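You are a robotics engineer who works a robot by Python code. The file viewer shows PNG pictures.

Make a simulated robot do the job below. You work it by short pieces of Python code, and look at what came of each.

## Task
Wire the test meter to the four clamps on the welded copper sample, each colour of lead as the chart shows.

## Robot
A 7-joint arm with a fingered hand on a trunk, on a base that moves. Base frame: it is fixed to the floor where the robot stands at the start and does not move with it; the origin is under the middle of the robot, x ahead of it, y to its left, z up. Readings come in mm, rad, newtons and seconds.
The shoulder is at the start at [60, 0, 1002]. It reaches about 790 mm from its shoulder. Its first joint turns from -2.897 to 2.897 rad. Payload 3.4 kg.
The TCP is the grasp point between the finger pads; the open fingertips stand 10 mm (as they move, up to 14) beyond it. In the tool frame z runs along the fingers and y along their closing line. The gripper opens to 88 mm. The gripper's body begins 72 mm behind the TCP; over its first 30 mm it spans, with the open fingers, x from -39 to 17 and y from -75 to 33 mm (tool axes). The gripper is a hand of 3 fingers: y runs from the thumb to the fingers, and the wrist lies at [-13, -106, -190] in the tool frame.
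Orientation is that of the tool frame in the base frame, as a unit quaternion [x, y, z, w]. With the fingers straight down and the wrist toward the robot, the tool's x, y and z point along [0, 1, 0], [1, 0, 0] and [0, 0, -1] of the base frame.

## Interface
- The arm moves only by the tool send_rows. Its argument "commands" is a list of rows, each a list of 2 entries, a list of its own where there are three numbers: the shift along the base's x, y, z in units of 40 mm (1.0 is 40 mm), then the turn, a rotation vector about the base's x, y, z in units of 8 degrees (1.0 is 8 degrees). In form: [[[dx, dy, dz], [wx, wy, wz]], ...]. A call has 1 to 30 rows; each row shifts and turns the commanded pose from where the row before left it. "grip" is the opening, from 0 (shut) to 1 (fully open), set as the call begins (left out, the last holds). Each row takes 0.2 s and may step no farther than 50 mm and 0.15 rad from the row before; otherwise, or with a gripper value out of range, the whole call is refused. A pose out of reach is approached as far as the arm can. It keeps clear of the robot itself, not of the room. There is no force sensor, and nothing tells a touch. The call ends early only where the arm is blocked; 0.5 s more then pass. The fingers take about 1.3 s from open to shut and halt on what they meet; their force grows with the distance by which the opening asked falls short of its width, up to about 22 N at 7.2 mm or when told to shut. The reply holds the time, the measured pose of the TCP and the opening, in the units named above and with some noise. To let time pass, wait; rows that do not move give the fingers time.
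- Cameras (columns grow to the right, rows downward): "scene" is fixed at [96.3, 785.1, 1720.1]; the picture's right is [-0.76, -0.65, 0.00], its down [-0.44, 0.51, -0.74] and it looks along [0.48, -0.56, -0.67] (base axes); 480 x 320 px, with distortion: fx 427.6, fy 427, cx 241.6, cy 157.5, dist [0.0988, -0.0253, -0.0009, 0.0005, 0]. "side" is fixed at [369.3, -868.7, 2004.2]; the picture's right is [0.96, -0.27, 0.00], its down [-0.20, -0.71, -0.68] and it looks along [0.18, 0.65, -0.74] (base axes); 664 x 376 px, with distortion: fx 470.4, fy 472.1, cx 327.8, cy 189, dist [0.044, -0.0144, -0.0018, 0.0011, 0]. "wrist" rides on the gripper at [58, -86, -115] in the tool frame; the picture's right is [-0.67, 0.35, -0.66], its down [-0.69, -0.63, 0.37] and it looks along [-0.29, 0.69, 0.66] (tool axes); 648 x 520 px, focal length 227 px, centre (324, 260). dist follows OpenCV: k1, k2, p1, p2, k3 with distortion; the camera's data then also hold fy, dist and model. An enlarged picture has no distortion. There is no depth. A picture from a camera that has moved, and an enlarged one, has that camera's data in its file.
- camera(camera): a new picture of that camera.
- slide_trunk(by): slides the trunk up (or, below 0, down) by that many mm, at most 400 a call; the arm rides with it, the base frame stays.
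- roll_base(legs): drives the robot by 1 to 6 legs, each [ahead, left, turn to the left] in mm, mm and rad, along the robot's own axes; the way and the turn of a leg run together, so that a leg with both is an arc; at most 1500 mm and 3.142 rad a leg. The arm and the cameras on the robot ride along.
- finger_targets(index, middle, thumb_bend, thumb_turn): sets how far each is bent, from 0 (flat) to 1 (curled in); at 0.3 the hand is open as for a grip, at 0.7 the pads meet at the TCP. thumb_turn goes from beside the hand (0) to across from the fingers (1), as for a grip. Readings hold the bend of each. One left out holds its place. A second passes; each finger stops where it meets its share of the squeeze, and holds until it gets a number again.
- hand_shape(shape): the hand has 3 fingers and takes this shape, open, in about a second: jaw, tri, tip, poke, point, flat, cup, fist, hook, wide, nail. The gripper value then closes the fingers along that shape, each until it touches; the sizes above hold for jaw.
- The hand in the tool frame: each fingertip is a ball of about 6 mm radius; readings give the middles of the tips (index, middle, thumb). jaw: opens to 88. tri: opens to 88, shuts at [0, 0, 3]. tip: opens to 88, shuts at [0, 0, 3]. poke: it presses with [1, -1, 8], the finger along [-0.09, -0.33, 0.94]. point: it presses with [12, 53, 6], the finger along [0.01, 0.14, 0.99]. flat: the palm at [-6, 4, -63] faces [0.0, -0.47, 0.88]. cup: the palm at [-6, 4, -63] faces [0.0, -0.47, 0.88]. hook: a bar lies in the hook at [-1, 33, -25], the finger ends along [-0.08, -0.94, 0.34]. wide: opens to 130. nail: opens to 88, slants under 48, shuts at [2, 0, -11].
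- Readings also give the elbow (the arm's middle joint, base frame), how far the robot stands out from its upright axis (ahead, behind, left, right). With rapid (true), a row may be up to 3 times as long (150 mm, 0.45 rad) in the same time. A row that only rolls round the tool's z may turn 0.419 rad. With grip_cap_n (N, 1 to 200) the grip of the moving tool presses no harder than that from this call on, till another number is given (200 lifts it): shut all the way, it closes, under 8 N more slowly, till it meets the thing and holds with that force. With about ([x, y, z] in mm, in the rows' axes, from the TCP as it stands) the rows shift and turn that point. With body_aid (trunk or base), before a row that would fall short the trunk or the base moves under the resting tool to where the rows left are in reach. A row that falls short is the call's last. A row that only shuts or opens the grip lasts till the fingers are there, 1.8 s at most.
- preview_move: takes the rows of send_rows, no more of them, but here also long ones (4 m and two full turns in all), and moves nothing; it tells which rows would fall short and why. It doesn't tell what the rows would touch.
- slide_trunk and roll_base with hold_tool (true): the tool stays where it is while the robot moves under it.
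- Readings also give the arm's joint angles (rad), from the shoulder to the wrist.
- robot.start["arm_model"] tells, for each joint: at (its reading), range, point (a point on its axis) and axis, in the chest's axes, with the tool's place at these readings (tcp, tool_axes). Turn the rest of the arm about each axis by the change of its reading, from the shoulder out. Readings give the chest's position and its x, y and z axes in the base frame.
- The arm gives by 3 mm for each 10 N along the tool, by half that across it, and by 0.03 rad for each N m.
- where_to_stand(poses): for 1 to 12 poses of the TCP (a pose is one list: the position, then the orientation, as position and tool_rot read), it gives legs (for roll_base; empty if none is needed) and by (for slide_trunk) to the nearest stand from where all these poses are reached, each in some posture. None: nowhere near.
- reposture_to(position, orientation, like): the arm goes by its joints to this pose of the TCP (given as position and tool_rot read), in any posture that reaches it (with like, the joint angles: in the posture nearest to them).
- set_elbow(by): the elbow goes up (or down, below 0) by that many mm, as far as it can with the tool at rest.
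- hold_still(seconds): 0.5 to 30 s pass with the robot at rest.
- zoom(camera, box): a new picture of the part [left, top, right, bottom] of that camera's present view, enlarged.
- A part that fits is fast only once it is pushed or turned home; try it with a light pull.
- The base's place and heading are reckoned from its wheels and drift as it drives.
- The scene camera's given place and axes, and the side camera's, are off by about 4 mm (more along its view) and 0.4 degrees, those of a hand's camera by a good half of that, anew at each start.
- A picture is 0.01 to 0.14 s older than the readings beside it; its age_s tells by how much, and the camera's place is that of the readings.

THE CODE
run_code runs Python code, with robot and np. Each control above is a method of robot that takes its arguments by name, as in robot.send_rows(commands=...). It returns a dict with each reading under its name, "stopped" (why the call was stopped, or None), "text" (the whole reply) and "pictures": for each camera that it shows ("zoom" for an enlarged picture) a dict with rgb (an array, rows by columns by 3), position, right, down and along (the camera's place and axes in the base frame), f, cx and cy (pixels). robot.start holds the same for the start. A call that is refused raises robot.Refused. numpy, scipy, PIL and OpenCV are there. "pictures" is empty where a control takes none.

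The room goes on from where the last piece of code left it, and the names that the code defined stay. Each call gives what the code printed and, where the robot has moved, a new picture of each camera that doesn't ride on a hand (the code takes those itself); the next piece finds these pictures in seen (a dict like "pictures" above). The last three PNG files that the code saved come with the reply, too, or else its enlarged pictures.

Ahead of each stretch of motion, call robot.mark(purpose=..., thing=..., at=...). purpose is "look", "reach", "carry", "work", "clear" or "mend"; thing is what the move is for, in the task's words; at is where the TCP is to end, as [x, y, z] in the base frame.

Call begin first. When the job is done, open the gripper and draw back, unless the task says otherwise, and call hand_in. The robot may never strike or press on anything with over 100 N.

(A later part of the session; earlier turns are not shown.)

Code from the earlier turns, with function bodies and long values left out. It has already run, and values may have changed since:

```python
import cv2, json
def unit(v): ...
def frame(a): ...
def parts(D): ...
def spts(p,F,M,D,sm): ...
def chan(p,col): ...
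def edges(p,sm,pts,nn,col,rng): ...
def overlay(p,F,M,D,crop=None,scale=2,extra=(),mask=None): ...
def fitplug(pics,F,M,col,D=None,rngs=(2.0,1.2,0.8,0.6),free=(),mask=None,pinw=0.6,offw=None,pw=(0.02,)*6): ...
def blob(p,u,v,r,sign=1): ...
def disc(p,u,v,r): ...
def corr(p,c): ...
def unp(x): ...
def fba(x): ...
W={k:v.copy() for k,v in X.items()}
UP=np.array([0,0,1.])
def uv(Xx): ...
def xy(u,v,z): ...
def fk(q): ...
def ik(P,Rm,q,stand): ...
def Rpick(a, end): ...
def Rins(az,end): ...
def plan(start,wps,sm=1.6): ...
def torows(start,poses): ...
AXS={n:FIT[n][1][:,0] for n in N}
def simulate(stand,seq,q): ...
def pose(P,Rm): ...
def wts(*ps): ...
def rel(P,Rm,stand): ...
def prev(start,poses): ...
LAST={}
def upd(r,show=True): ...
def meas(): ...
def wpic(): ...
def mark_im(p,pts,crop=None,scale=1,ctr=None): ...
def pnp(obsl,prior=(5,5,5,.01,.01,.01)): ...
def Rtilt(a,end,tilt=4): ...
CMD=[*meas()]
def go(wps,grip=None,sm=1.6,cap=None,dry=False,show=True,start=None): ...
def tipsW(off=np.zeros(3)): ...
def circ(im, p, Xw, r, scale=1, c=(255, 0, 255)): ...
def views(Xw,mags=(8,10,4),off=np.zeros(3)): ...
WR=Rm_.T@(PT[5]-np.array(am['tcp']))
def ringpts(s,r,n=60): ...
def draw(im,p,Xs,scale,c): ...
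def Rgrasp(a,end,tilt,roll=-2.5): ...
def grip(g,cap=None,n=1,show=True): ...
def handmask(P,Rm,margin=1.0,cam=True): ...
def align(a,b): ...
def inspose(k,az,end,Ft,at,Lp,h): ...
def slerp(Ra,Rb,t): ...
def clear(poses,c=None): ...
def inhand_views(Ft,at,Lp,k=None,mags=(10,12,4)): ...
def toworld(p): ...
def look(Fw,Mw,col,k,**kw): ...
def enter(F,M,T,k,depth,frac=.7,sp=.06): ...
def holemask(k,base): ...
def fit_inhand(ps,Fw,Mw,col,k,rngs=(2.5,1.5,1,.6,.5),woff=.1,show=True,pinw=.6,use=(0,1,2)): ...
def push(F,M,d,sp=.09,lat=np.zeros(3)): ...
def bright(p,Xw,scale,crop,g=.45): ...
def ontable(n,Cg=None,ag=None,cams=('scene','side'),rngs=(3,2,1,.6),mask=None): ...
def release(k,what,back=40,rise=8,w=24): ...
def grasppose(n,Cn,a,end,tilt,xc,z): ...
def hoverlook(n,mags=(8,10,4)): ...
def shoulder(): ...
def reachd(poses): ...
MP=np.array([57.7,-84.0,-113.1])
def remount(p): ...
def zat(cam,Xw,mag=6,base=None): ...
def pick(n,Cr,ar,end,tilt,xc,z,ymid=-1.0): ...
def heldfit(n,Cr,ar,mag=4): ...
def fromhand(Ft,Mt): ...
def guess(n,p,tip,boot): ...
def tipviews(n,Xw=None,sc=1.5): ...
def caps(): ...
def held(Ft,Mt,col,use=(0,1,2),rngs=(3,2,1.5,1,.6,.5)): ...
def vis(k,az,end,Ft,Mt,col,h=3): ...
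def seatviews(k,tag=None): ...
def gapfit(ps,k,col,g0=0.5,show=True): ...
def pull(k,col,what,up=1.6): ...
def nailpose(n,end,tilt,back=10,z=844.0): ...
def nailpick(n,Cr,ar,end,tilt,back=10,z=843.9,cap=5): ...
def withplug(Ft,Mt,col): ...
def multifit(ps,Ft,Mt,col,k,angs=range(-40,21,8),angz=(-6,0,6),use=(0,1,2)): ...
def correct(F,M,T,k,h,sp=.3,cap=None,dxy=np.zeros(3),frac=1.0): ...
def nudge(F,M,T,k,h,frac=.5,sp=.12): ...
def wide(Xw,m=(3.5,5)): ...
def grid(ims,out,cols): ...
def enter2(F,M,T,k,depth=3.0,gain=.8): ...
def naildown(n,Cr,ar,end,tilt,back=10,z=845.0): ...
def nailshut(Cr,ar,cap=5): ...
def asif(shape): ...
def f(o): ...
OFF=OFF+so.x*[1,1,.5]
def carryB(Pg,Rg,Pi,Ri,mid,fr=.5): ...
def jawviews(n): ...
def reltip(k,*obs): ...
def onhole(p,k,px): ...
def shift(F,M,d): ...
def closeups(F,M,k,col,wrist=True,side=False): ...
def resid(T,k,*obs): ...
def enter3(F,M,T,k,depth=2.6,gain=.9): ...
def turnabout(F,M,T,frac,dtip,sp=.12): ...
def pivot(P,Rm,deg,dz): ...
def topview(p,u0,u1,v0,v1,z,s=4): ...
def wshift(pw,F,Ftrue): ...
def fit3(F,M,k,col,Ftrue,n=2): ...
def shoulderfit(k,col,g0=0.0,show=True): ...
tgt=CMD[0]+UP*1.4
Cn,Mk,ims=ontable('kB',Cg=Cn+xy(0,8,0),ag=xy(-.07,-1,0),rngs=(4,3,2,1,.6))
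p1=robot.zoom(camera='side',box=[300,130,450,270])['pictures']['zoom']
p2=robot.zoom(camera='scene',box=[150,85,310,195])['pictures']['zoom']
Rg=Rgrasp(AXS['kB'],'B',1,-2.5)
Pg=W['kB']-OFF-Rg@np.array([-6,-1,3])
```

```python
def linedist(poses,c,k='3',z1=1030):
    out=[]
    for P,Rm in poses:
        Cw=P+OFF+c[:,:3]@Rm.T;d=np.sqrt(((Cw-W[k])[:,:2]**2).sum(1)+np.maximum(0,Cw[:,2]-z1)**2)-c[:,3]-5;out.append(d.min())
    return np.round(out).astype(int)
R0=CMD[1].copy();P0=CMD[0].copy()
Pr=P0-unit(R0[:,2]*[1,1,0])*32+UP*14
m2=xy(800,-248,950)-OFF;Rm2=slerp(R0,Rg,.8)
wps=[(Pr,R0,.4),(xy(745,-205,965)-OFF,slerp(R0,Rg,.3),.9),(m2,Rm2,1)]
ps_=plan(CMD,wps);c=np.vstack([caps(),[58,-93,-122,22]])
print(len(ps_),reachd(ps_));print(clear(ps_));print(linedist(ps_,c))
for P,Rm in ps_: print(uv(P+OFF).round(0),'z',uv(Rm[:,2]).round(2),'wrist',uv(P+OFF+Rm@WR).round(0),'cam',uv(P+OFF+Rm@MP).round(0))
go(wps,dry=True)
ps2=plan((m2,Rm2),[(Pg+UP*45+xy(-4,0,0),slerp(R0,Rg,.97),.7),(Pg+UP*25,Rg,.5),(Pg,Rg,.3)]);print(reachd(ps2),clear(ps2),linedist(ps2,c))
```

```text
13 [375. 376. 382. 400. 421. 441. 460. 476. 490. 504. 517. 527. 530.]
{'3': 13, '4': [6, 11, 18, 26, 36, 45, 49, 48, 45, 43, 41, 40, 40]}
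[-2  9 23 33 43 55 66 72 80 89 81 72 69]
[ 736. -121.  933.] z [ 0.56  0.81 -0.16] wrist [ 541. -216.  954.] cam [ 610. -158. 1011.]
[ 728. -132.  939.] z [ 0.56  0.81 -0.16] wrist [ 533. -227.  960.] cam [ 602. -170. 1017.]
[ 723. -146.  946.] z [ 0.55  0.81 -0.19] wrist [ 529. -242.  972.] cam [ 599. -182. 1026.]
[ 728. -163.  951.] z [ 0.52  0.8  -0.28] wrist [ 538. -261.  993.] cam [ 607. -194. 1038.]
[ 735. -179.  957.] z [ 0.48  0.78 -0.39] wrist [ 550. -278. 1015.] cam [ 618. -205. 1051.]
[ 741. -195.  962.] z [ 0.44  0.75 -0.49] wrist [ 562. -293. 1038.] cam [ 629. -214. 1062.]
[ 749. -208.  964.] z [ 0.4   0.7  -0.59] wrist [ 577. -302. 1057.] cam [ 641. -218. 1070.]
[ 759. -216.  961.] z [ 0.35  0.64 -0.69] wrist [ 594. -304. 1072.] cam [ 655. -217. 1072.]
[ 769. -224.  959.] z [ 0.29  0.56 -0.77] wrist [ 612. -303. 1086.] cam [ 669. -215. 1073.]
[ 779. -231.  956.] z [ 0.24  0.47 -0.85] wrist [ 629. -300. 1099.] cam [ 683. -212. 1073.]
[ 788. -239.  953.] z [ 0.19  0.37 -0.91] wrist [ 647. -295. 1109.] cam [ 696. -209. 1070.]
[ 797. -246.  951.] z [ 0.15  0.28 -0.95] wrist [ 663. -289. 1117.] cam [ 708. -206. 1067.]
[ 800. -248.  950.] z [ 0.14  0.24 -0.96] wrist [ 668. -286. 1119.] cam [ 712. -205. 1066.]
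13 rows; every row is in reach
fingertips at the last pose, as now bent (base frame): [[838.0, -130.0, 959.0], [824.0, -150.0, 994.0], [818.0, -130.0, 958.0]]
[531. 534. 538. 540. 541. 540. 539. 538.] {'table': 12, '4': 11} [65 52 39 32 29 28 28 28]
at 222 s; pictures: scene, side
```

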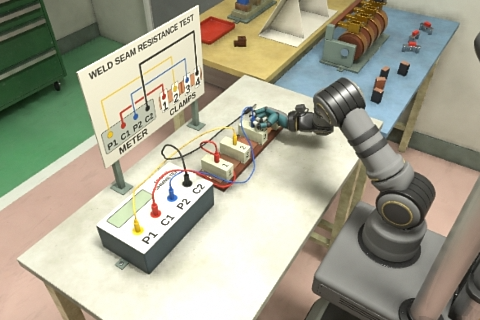

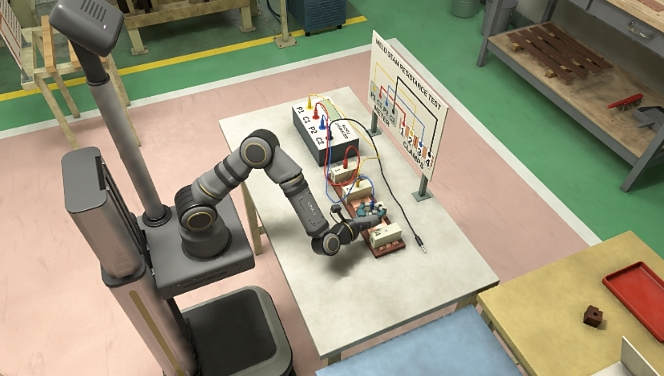

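```python
_=release('3','blue plug in clamp 3',back=32,rise=14,w=23)
robot.mark(purpose='reach',thing='black plug (clamp end)',at=list(map(float,Pg)))
r=go(wps)
if r is not None:
    upd(robot.hand_shape(shape='jaw'))
    Cn,Mk,ims=ontable('kB');W['kB']=Cn;AXS['kB']=unit(Mk[:,0]*[1,1,0])
    Rg=Rgrasp(AXS['kB'],'B',1,-2.5);Pg=W['kB']-OFF-Rg@np.array([-6,-1,3]);Pg[2]=860
    r=go([(Pg+UP*62+xy(-2,0,0),slerp(CMD[1],Rg,.8),.5),(Pg+UP*25,Rg,.5)],grip=26/88)
    Cr,ar=hoverlook('kB')
```

```text
width 23.8
stopped None t 227.0 pos [831.2, -129.7, 948.4] uv [ 805.6 -242.5  948.4] w 23.1 tips [[1.2, 17.9, -10.4], [-6.9, -4.0, -40.2], [1.8, -18.2, -12.0]] q [0.103, 1.028, -1.089, 1.044, -1.538, -1.178, 2.253] elbow [ 477.  -36. 1118.]
13 rows; meas-cmd [ 0.6  2.4 -1.1] [-1.  2. -2.]
stopped None t 227.9 pos [831.2, -129.7, 948.3] uv [ 805.6 -242.5  948.3] w 80.3 tips [[5.1, 48.1, 3.1], [-9.5, 46.4, 4.1], [0.8, -48.3, 2.3]] q [0.103, 1.028, -1.089, 1.044, -1.538, -1.178, 2.253] elbow [ 477.  -36. 1118.]
kB centre [ 828.7 -254.3  858.8] moved [-0.1  0.1  0.1] axis [-0.083 -0.997  0.001] e1 [-0.23  0.02  0.97] rms 0.10
stopped None t 230.2 pos [860.6, -125.0, 884.8] uv [ 835.3 -241.8  884.8] w 26.5 tips [[5.2, 18.7, 2.8], [-8.4, 18.6, 3.0], [-0.1, -19.8, 1.3]] q [0.047, 1.189, -1.121, 0.937, -1.599, -1.002, 2.166] elbow [ 497.  -22. 1085.]
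7 rows; meas-cmd [ 0.2  3.3 -0.2] [2. 2. 3.]
kB wrist sees shift [ 1.5  2.7 -0.1] axis [-0.066 -0.998  0.003] rms 0.05
at 230 s; pictures: scene, side, A.png
```

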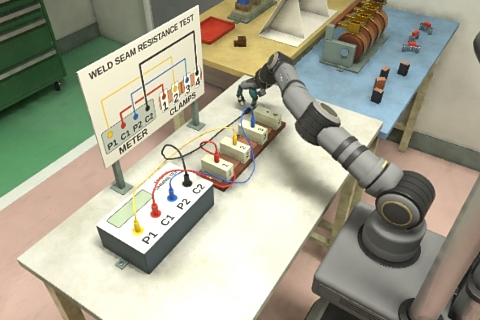

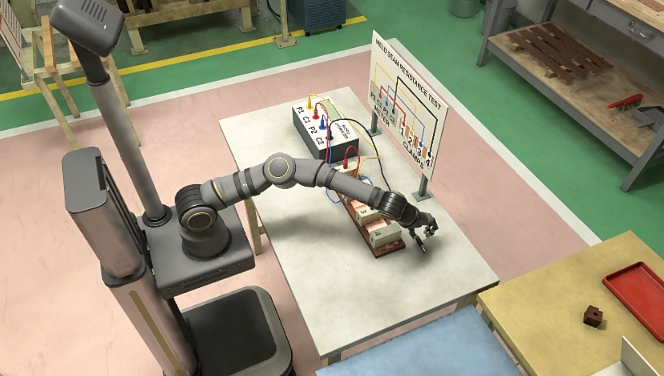

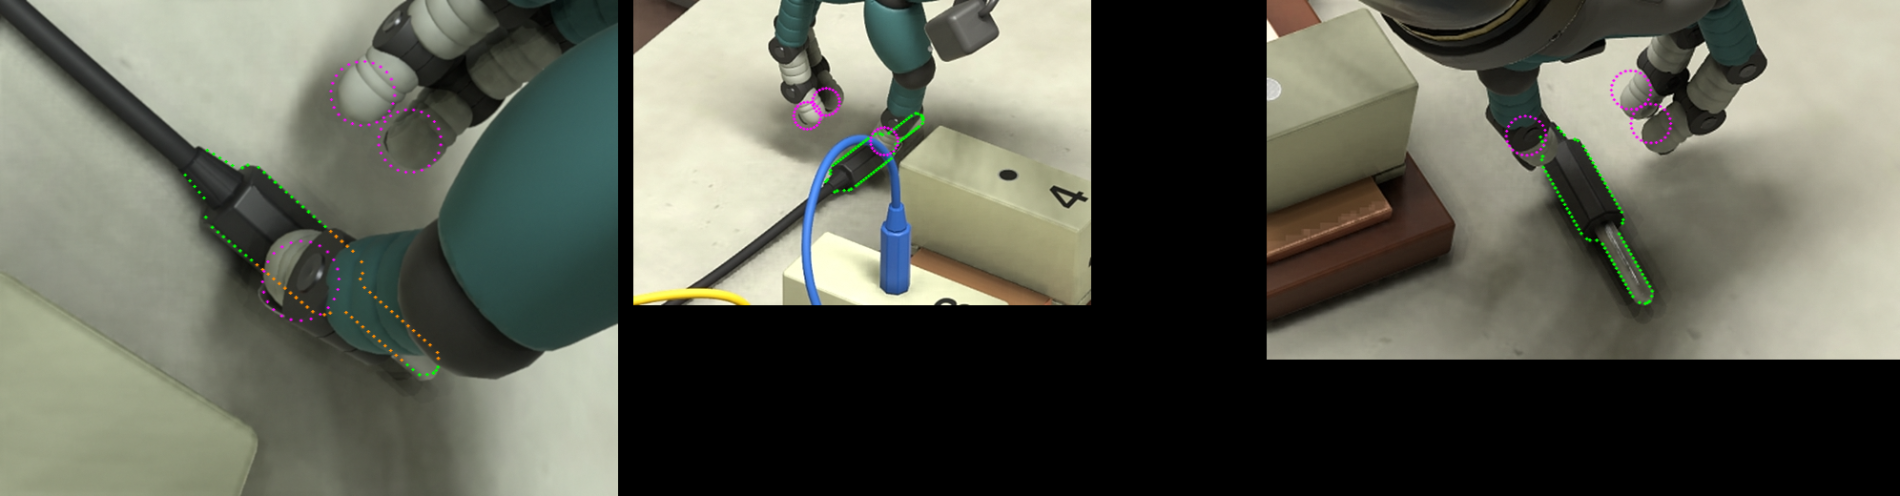

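```python
Cr2=Cr+xy(-1.3,-0.6,0); ar2=unit(ar+AXS['kB'])
pick('kB',Cr2,ar2,'B',1,-6,860.5)
Cw,aw=hoverlook('kB',mags=(14,16,4))
P,Rm=meas();print('plug centre in tool',(Rm.T@(Cw-P)).round(1),(Rm.T@(W['kB']-OFF-P)).round(1),(CMD[1].T@(W['kB']-OFF-CMD[0])).round(1))
```

```text
stopped None t 231.5 pos [861.1, -125.4, 860.3] uv [ 835.8 -242.3  860.3] w 27.0 tips [[5.2, 18.7, 2.8], [-8.4, 18.6, 3.0], [-0.1, -19.8, 1.3]] q [0.052, 1.216, -1.091, 0.958, -1.569, -0.969, 2.114] elbow [ 501.  -26. 1077.]
4 rows; meas-cmd [ 1.   2.7 -0.2] [2. 2. 1.]
tip heights [6.6 6.6 6.6]
kB wrist sees shift [ 1.9  0.5 -0.2] axis [-0.095 -0.995  0.012] rms 0.04
plug centre in tool [-8.1 -0.   2.4] [-8.8 -1.9  2.1] [-6.2 -0.7  2.3]
at 232 s; pictures: scene, side, A.png
```

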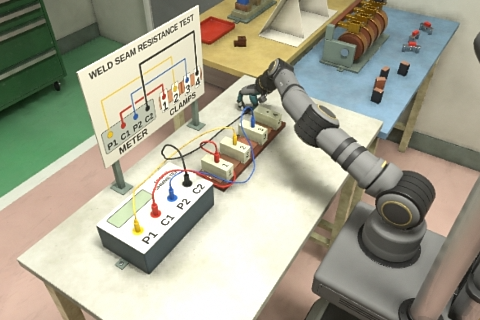

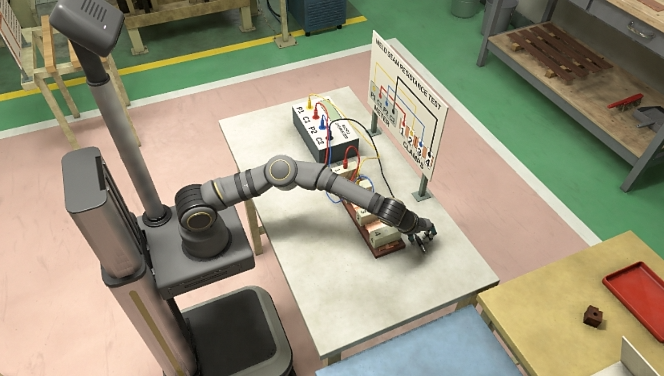

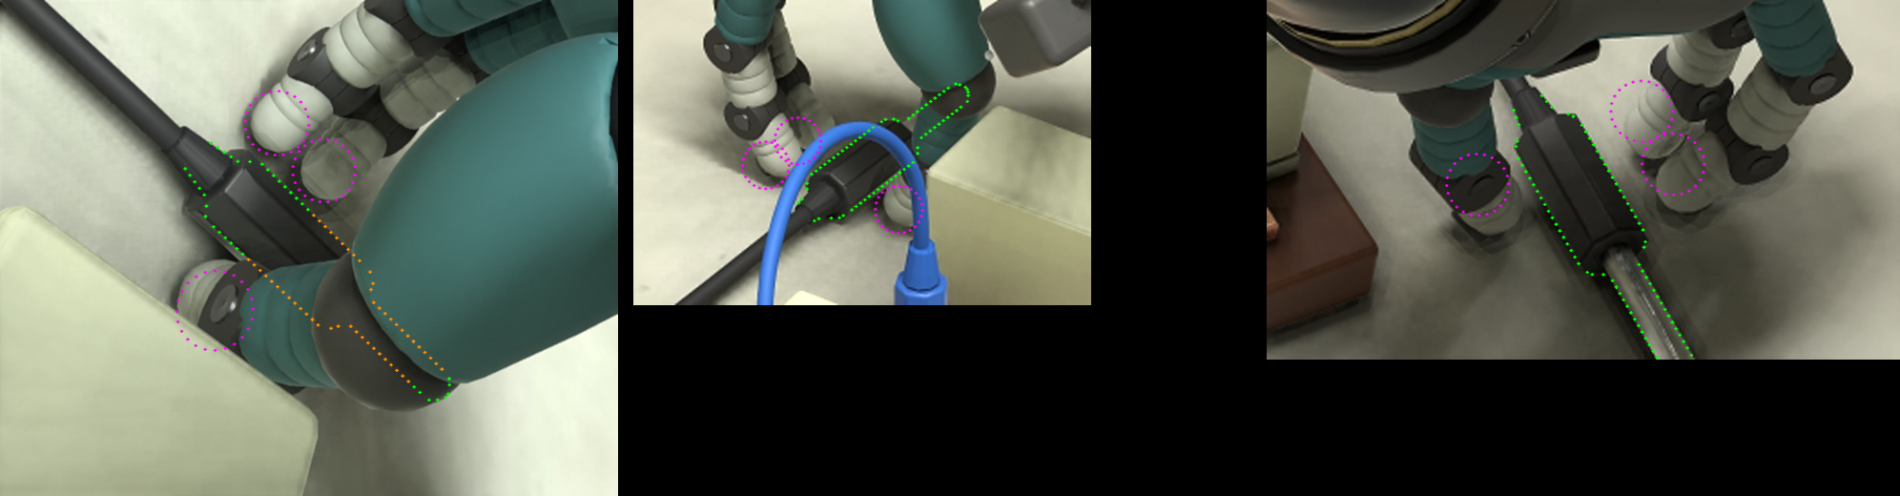

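```python
go([(CMD[0]-ar2*1.5,CMD[1],.1)],sm=.5)
grip(0,cap=18,n=2)
print(LAST['bend'],LAST['width'])
P,Rm=meas();Mw=np.array(frame(ar2)).T;Mt=Rm.T@Mw;Ft=np.array([-21,-0.5,2.6])
robot.mark(purpose='carry',thing='black plug to clamp 4',at=list(map(float,W['4']-OFF+UP*55)))
go([(CMD[0]+UP*24,CMD[1],.18)],sm=.8)
Ft,Mt=held(Ft+np.array([-3,-1,0]),Mt,'k',use=(0,1))
```

```text
stopped None t 232.2 pos [859.0, -125.8, 861.5] uv [ 833.6 -242.4  861.5] w 25.0 tips [[5.2, 18.7, 2.8], [-8.4, 18.6, 3.0], [-1.0, -18.8, 3.1]] q [0.047, 1.215, -1.091, 0.962, -1.571, -0.969, 2.115] elbow [ 500.  -26. 1078.]
1 rows; meas-cmd [-1.   0.8  1. ] [-1.  2. -0.]
stopped None t 233.7 pos [858.8, -126.4, 861.9] uv [ 833.4 -243.   861.9] w 8.9 tips [[4.0, 11.1, 3.2], [-9.6, 10.9, 2.9], [0.1, -11.5, 2.1]] q [0.045, 1.215, -1.091, 0.963, -1.569, -0.967, 2.114] elbow [ 501.  -23. 1076.]
[0.66, 0.66, 0.66, 1.0] 8.9
stopped None t 235.0 pos [859.9, -124.2, 883.3] uv [ 834.7 -241.   883.3] w 9.7 tips [[4.0, 11.1, 3.2], [-8.3, 10.8, 3.5], [0.1, -11.5, 2.1]] q [0.044, 1.183, -1.114, 0.948, -1.599, -1.002, 2.152] elbow [ 495.  -24. 1087.]
4 rows; meas-cmd [-0.1  2.4 -1.2] [-1.  2.  3.]
in hand [-24.4  -1.5   0.8] [-0.994 -0.093 -0.054] rms 0.06 [[0.1, 0.1], [0.1, -0.1]]
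at 235 s; pictures: scene, side, A.png
```

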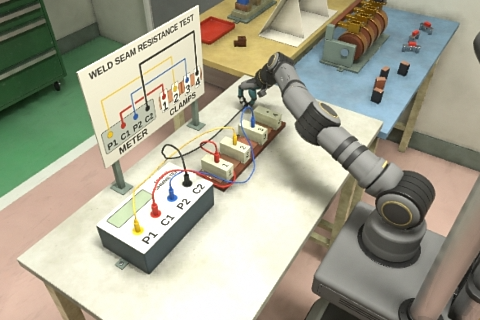

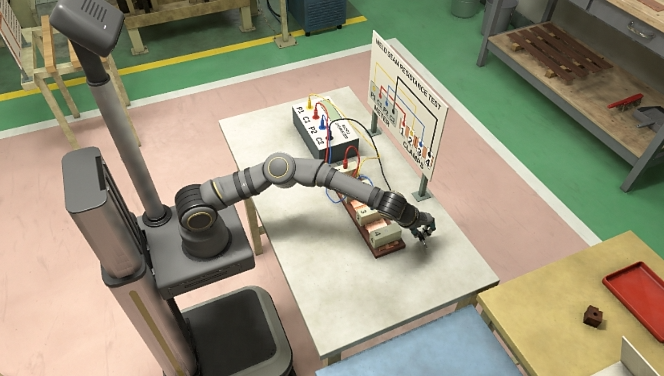

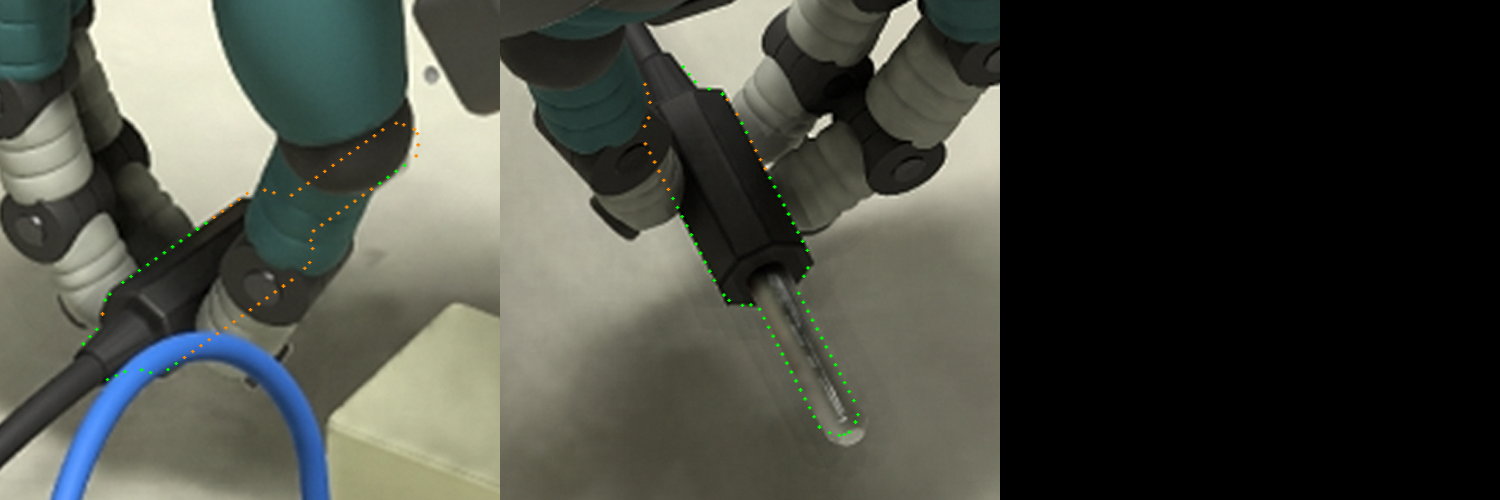

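```python
Ft3,Mt3=held(np.array([-21,-1,2.]),Mt,'k',use=(2,))
Ft_s=np.array([-22,0.5,1.5]);Mt_s=Mt
for az in (35,40,45,50,55,60):
    Pi,Ri=inspose('4',az,'B',Ft_s,Mt_s[:,0],29,-29);print(az,vis('4',az,'B',Ft_s,Mt_s,'k'),reachd([(Pi,Ri)]),clear([(Pi,Ri)]))
Pi,Ri=inspose('4',48,'B',Ft_s,Mt_s[:,0],29,10)
Rg=CMD[1].copy();Pg=CMD[0].copy()
wps=[(xy(820,-248,935)-OFF,slerp(Rg,Ri,.12),.6),(xy(785,-240,990)-OFF,slerp(Rg,Ri,.55),.85),(Pi+xy(6,-5,18),Ri,.85),(Pi,Ri,.3)]
ps_=plan(CMD,wps);print(len(ps_),reachd(ps_));print(clear(ps_,withplug(Ft_s,Mt,'k')));print(linedist(ps_,withplug(Ft_s,Mt,'k')))
go(wps,dry=True)
```

```text
in hand [-19.6  -2.3  -0.4] [-0.999 -0.013  0.041] rms 0.03 [[0.0, -0.0]]
35 111101 011110 110001 [379.] {'table': 9, '4': [7]}
40 111101 111111 110001 [394.] {'table': 9, '4': [7]}
45 111101 111111 110001 [409.] {'table': 9, '4': [7]}
50 111101 111111 110001 [426.] {'table': 9, '4': [7]}
55 111111 111111 110001 [444.] {'table': 9, '4': [6]}
60 111111 111111 110001 [462.] {'table': 9, '4': [6]}
19 [540. 539. 539. 536. 531. 525. 519. 513. 506. 497. 486. 474. 462. 450.
 438. 426. 417. 413. 412.]
{'4': 10}
[ 29  36  45  58  70  83  95 107 108 104  99  94  89  84  80  76  73  71
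  70]
19 rows; every row is in reach
fingertips at the last pose, as now bent (base frame): [[767.0, -111.0, 977.0], [768.0, -111.0, 964.0], [748.0, -99.0, 971.0]]
at 235 s; pictures: scene, side, A.png
```

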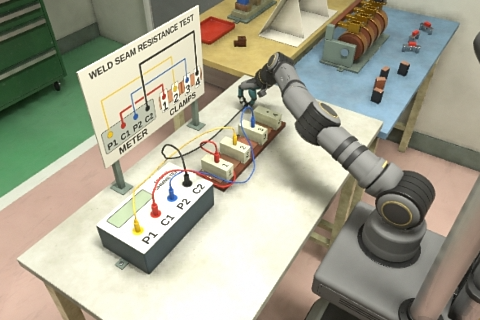

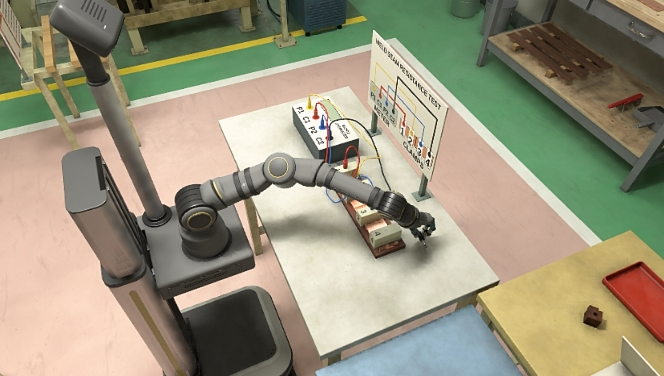

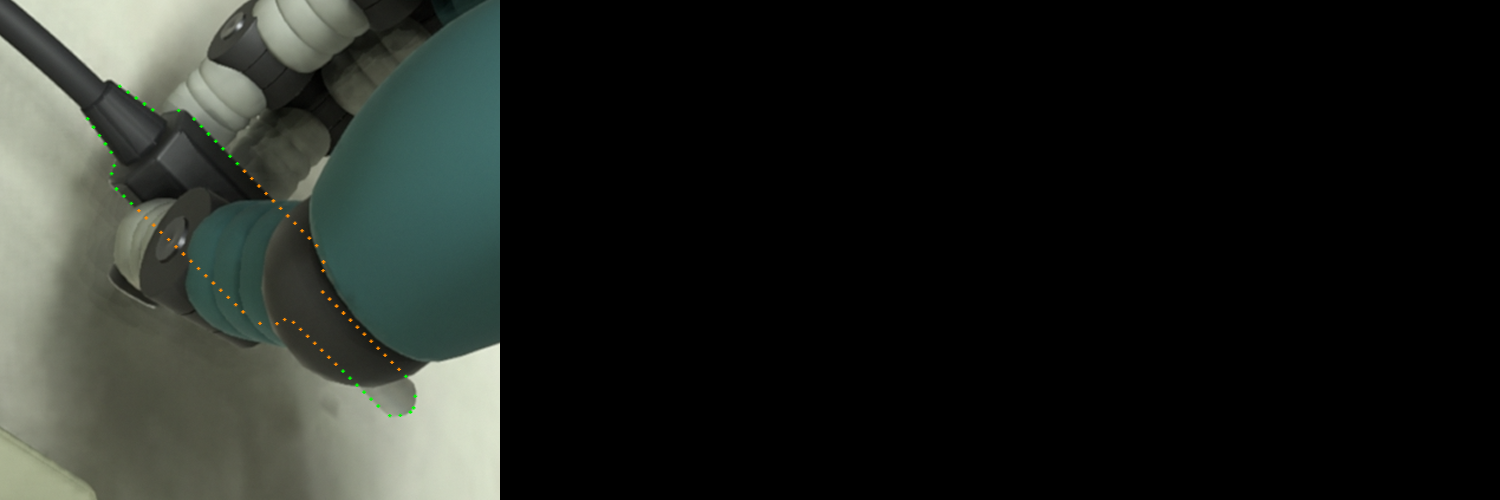

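```python
Mt_s=align(Mt[:,0],unit([-0.998,-0.04,0.0]))@Mt;Ft_s=np.array([-20.8,0.5,1.3])
Pi,Ri=inspose('4',48,'B',Ft_s,Mt_s[:,0],29,10)
wps=[(xy(820,-248,935)-OFF,slerp(Rg,Ri,.12),.6),(xy(785,-240,990)-OFF,slerp(Rg,Ri,.55),.85),(Pi+xy(6,-5,18),Ri,.85),(Pi,Ri,.3)]
robot.mark(purpose='carry',thing='black plug to clamp 4',at=list(map(float,Pi)))
r=go(wps)
Fw,Mw=fromhand(Ft_s,Mt_s)
F,M,T=look(Fw,Mw,'k','4',use=(0,1),rngs=(3.5,2.5,1.5,1,.6,.5))
```

```text
stopped None t 239.4 pos [756.7, -107.0, 971.3] uv [ 734.9 -209.8  971.3] w 8.9 tips [[4.0, 11.1, 3.2], [-8.3, 10.8, 3.5], [-0.9, -10.2, 3.3]] q [0.288, 0.81, -0.644, 1.801, -0.812, -1.529, 2.299] elbow [ 447.  -60. 1162.]
19 rows; meas-cmd [-1.   1.9 -1.5] [-3. -3.  3.]
tip-hole uv [ 0.93 -1.63  8.19] face [ 0.75  0.2  37.13] lean deg u,v [ 0.4 -3.6] rms 0.07 off [-0.  0.] in tool [-21.2   2.7   1. ] [-0.999  0.003 -0.041]
at 239 s; pictures: scene, side, A.png
```

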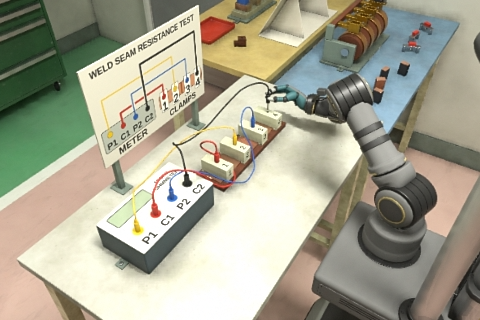

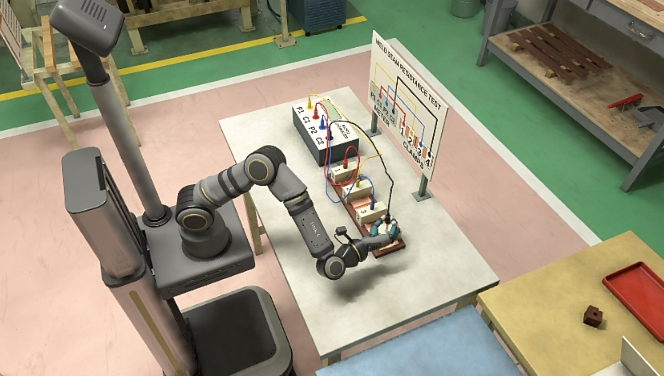

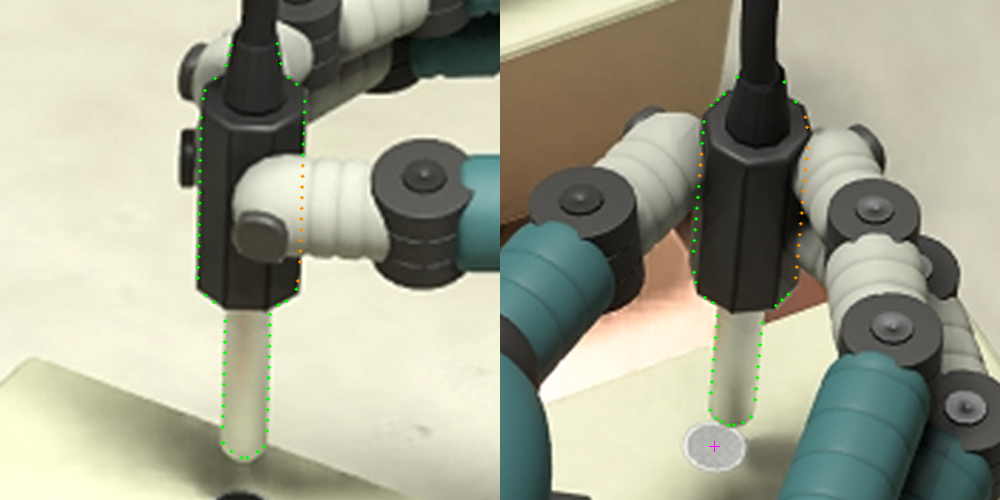

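```python
F,M=nudge(F,M,T,'4',2.7,frac=.85)
def fit2(F,M,k,col,n=2,h=28):
    out=[]
    for i in range(n):
        pa=zat('scene',W[k]+UP*h,12);pb=zat('side',W[k]+UP*h,17)
        F,M,T=fit_inhand([pa,pb,pb],F,M,col,k,rngs=(2,1.5,1,.6,.5,.4),use=(0,1));out.append(T)
    return F,M,np.mean(out,0)
F,M,T=fit2(F,M,'4','k')
_=closeups(F,M,'4','k',wrist=False,side=True)
```

```text
stopped None t 240.8 pos [756.9, -108.5, 965.8] uv [ 734.9 -211.3  965.8] w 9.0 tips [[4.0, 11.1, 3.2], [-8.3, 10.8, 3.5], [-0.7, -11.1, 2.0]] q [0.304, 0.824, -0.625, 1.799, -0.808, -1.536, 2.334] elbow [ 448.  -65. 1159.]
5 rows; meas-cmd [-0.3  1.5 -1.7] [-4. -1.  4.]
tip-hole uv [0.13 0.25 3.83] face [ 0.05  0.38 32.83] lean deg u,v [ 0.1 -0.2] rms 0.07 off [-0.  0.] in tool [-19.9   2.    1.1] [-0.999  0.001 -0.035]
tip-hole uv [0.13 0.25 3.84] face [ 0.05  0.37 32.84] lean deg u,v [ 0.1 -0.2] rms 0.07 off [-0.  0.] in tool [-19.9   2.    1.1] [-0.999  0.001 -0.035]
at 241 s; pictures: scene, side, A.png
```

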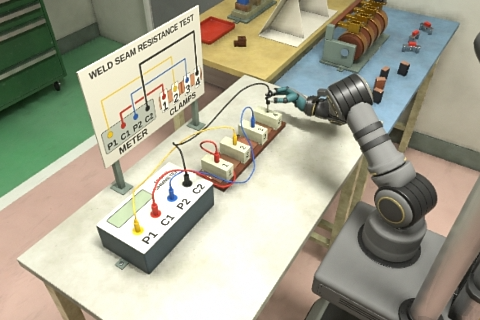

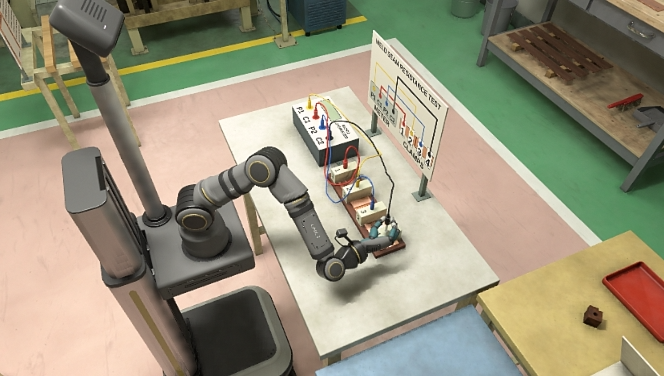

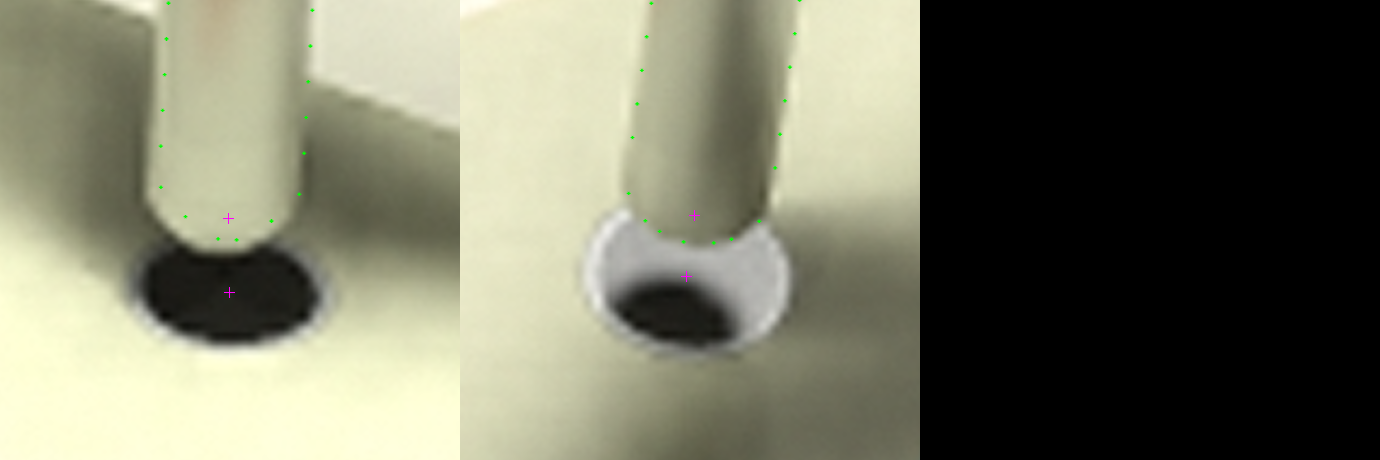

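```python
robot.mark(purpose='work',thing='push black plug into clamp 4',at=list(map(float,CMD[0]-UP*33)))
T2=W['4']+xy(0.25,0.35,3.6)
F,M=enter3(F,M,T2,'4',depth=3.8,gain=.8)
F,M,T=fit2(F,M,'4','k',n=1,h=22)
```

```text
stopped None t 242.0 pos [756.6, -108.1, 959.1] uv [ 734.6 -210.8  959.1] w 9.0 tips [[4.0, 11.1, 3.2], [-8.3, 10.8, 3.5], [-0.7, -11.1, 2.0]] q [0.312, 0.845, -0.614, 1.794, -0.799, -1.546, 2.321] elbow [ 449.  -67. 1151.]
meas-cmd [-0.5  2.2 -1. ]
tip-hole uv [-0.18 -0.26 -4.02] face [-0.33  0.08 24.97] lean deg u,v [ 0.3 -0.7] rms 0.07 off [-0.  0.] in tool [-21.1   2.3   0.4] [-0.999  0.008 -0.039]
at 242 s; pictures: scene, side, A.png
```

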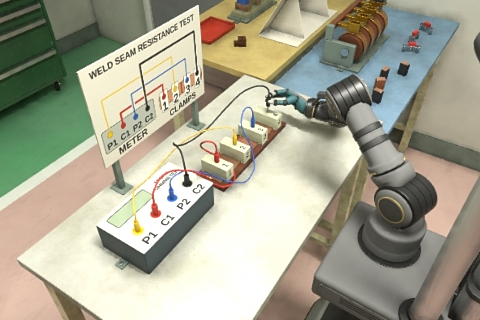

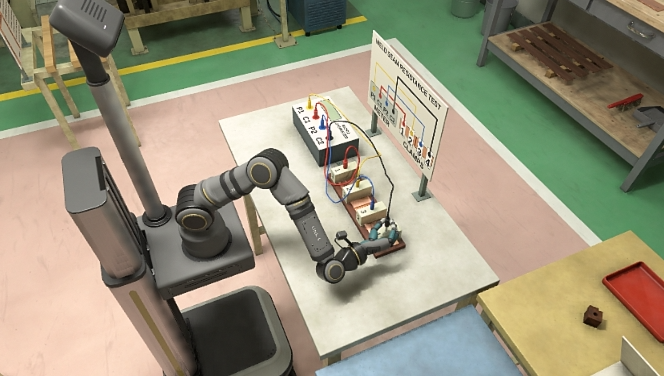

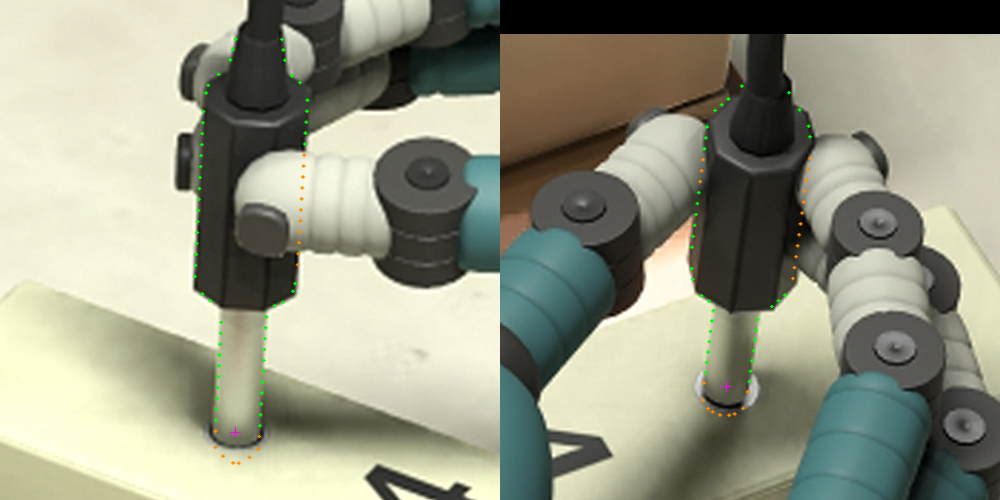

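```python
P1=CMD[0]-UP*10+xy(.3,-.3,0)
Pp,Rp=pivot(P1,CMD[1],4,23.5)
print(clear([(Pp+UP*7,Rp)]))
robot.mark(purpose='work',thing='push black plug into clamp 4',at=list(map(float,Pp)))
go([(P1,CMD[1],.1),(Pp,Rp,.1)],grip=0.0,cap=200,sm=.7)
F,M,pq0=shoulderfit('4','k',g0=.5)
```

```text
{'4': [4]}
stopped None t 244.4 pos [757.6, -108.6, 929.2] uv [ 735.5 -211.5  929.2] w 7.8 tips [[5.3, 10.4, 2.9], [-10.5, 10.8, 3.2], [2.3, -11.3, 2.0]] q [0.318, 0.904, -0.611, 1.773, -0.803, -1.534, 2.26] elbow [ 458.  -72. 1138.]
9 rows; meas-cmd [0.3 2.1 2.4] [ -3. -11.   4.]
4 shoulder [-0.07 -0.01 -0.63] lean [ 0.3 -0. ] rms 0.05
at 245 s; pictures: scene, side, A.png
```

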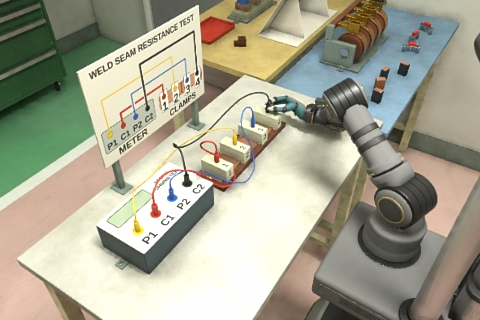

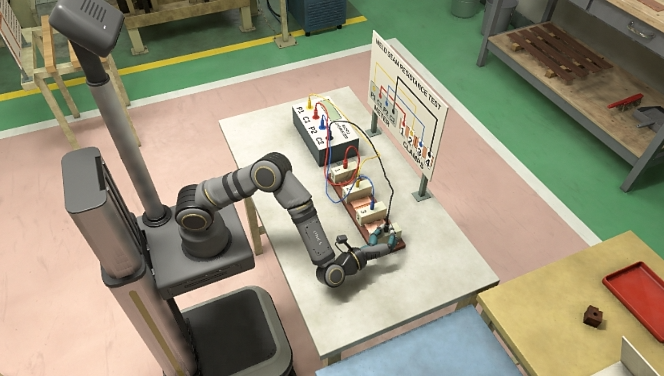

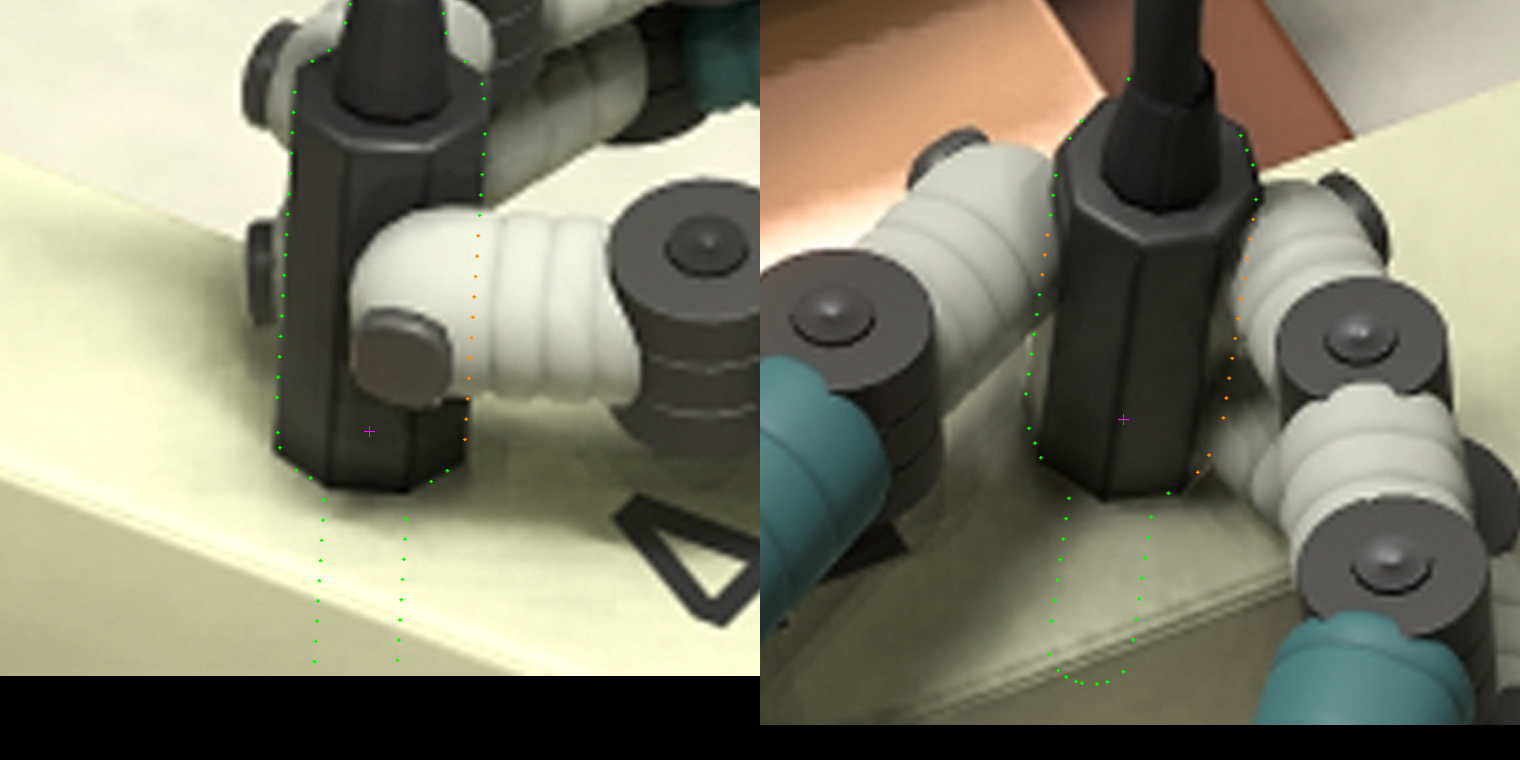

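```python
_=pull('4','k','black plug in clamp 4',up=4.8)
F,M,pq1=shoulderfit('4','k')
```

```text
stopped None t 245.8 pos [756.3, -109.0, 931.6] uv [ 734.2 -211.7  931.6] w 8.7 tips [[5.3, 10.4, 2.9], [-8.7, 10.8, 2.9], [-1.0, -10.8, 2.2]] q [0.312, 0.888, -0.616, 1.78, -0.817, -1.522, 2.271] elbow [ 453.  -69. 1140.]
3 rows; meas-cmd [-1.   1.7 -2.4] [-3.  5.  6.]
4 shoulder [-0.2   0.09  0.06] lean [ 0.7 -0.4] rms 0.06
4 shoulder [-0.08  0.04 -0.56] lean [ 1.  -1.1] rms 0.06
at 246 s; pictures: scene, side, A.png
```

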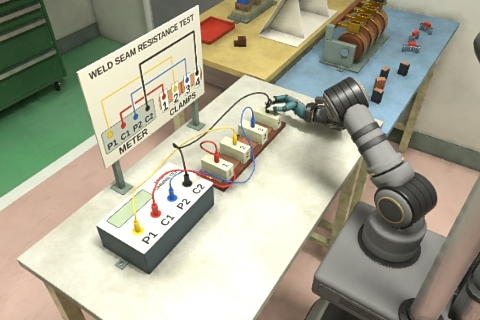

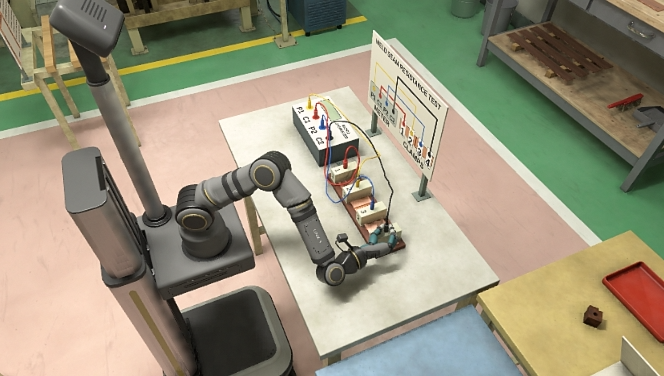

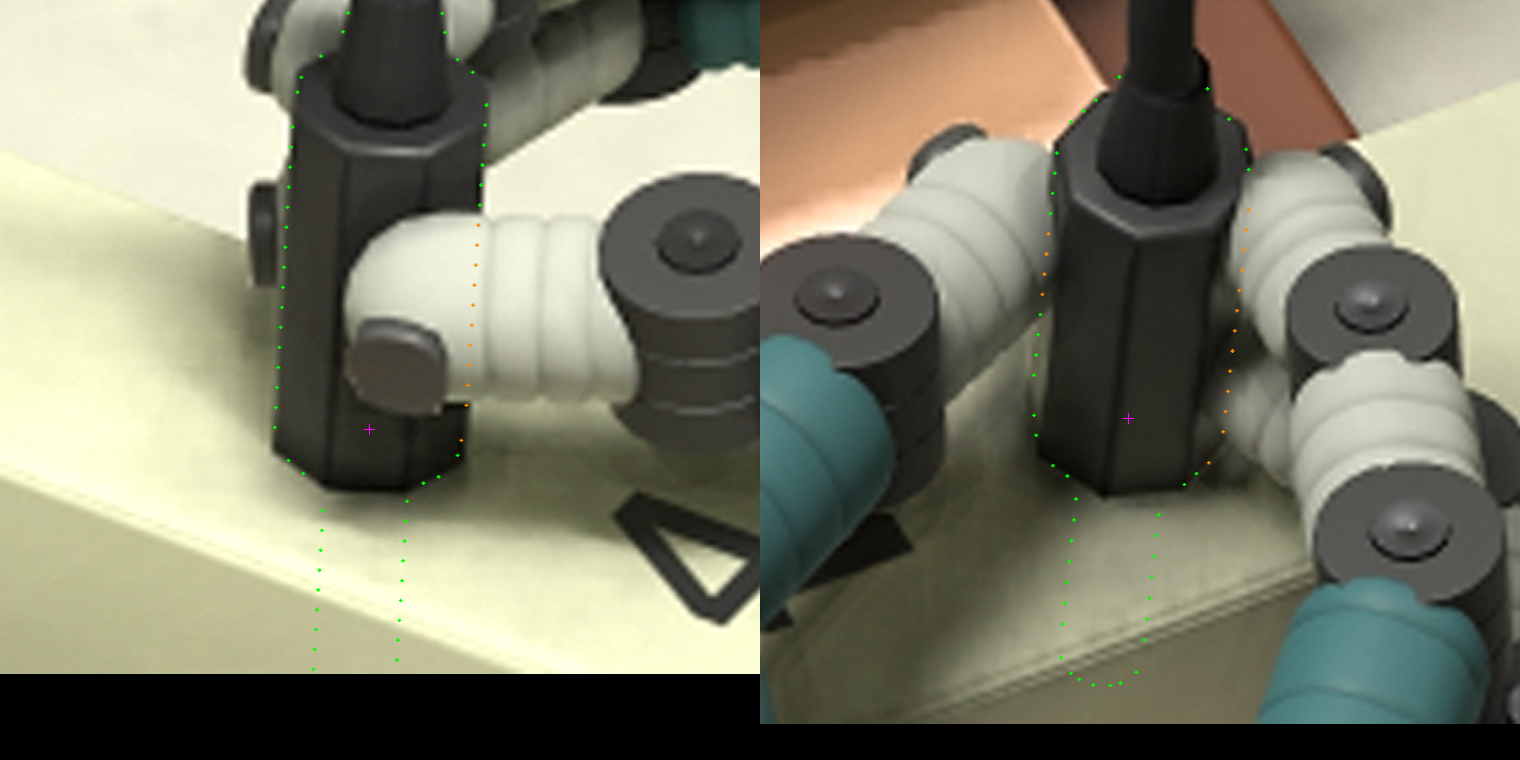

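```python
R0=CMD[1].copy();P0=CMD[0].copy();zb=unit(R0[:,2]*[1,1,0])
Pe=P0-zb*125+UP*90
robot.mark(purpose='clear',thing='black plug in clamp 4',at=list(map(float,Pe)))
wps=[(P0-zb*34+UP*10,R0,.4),(Pe,R0,.8)]
ps_=plan(CMD,wps);print(reachd(ps_),clear(ps_))
grip(26/88,show=False);print(LAST['width'])
r=go(wps,grip=1.0)
p1=robot.zoom(camera='side',box=[270,80,450,270])['pictures']['zoom']
p2=robot.zoom(camera='scene',box=[110,80,310,245])['pictures']['zoom']
grid([cv2.resize(p1['rgb'],None,fx=2,fy=2,interpolation=cv2.INTER_CUBIC),cv2.resize(p2['rgb'],None,fx=2.2,fy=2.2,interpolation=cv2.INTER_CUBIC)],'A.png',2)
```

```text
[415. 416. 417. 419. 423. 429. 436. 438.] {'4': [6, 10, 20, 41, 68, 96, 120, 128]}
27.4
stopped None t 249.4 pos [687.3, -212.2, 1022.3] uv [ 651.7 -304.5 1022.3] w 87.9 tips [[5.2, 50.1, 1.8], [-10.1, 50.2, 2.7], [-0.2, -49.8, 0.4]] q [0.513, 0.787, -0.789, 1.66, -1.031, -1.684, 2.513] elbow [ 415. -103. 1168.]
8 rows; meas-cmd [ 0.2  1.9 -1.7] [-2.  2.  6.]
at 249 s; pictures: scene, side, A.png
```

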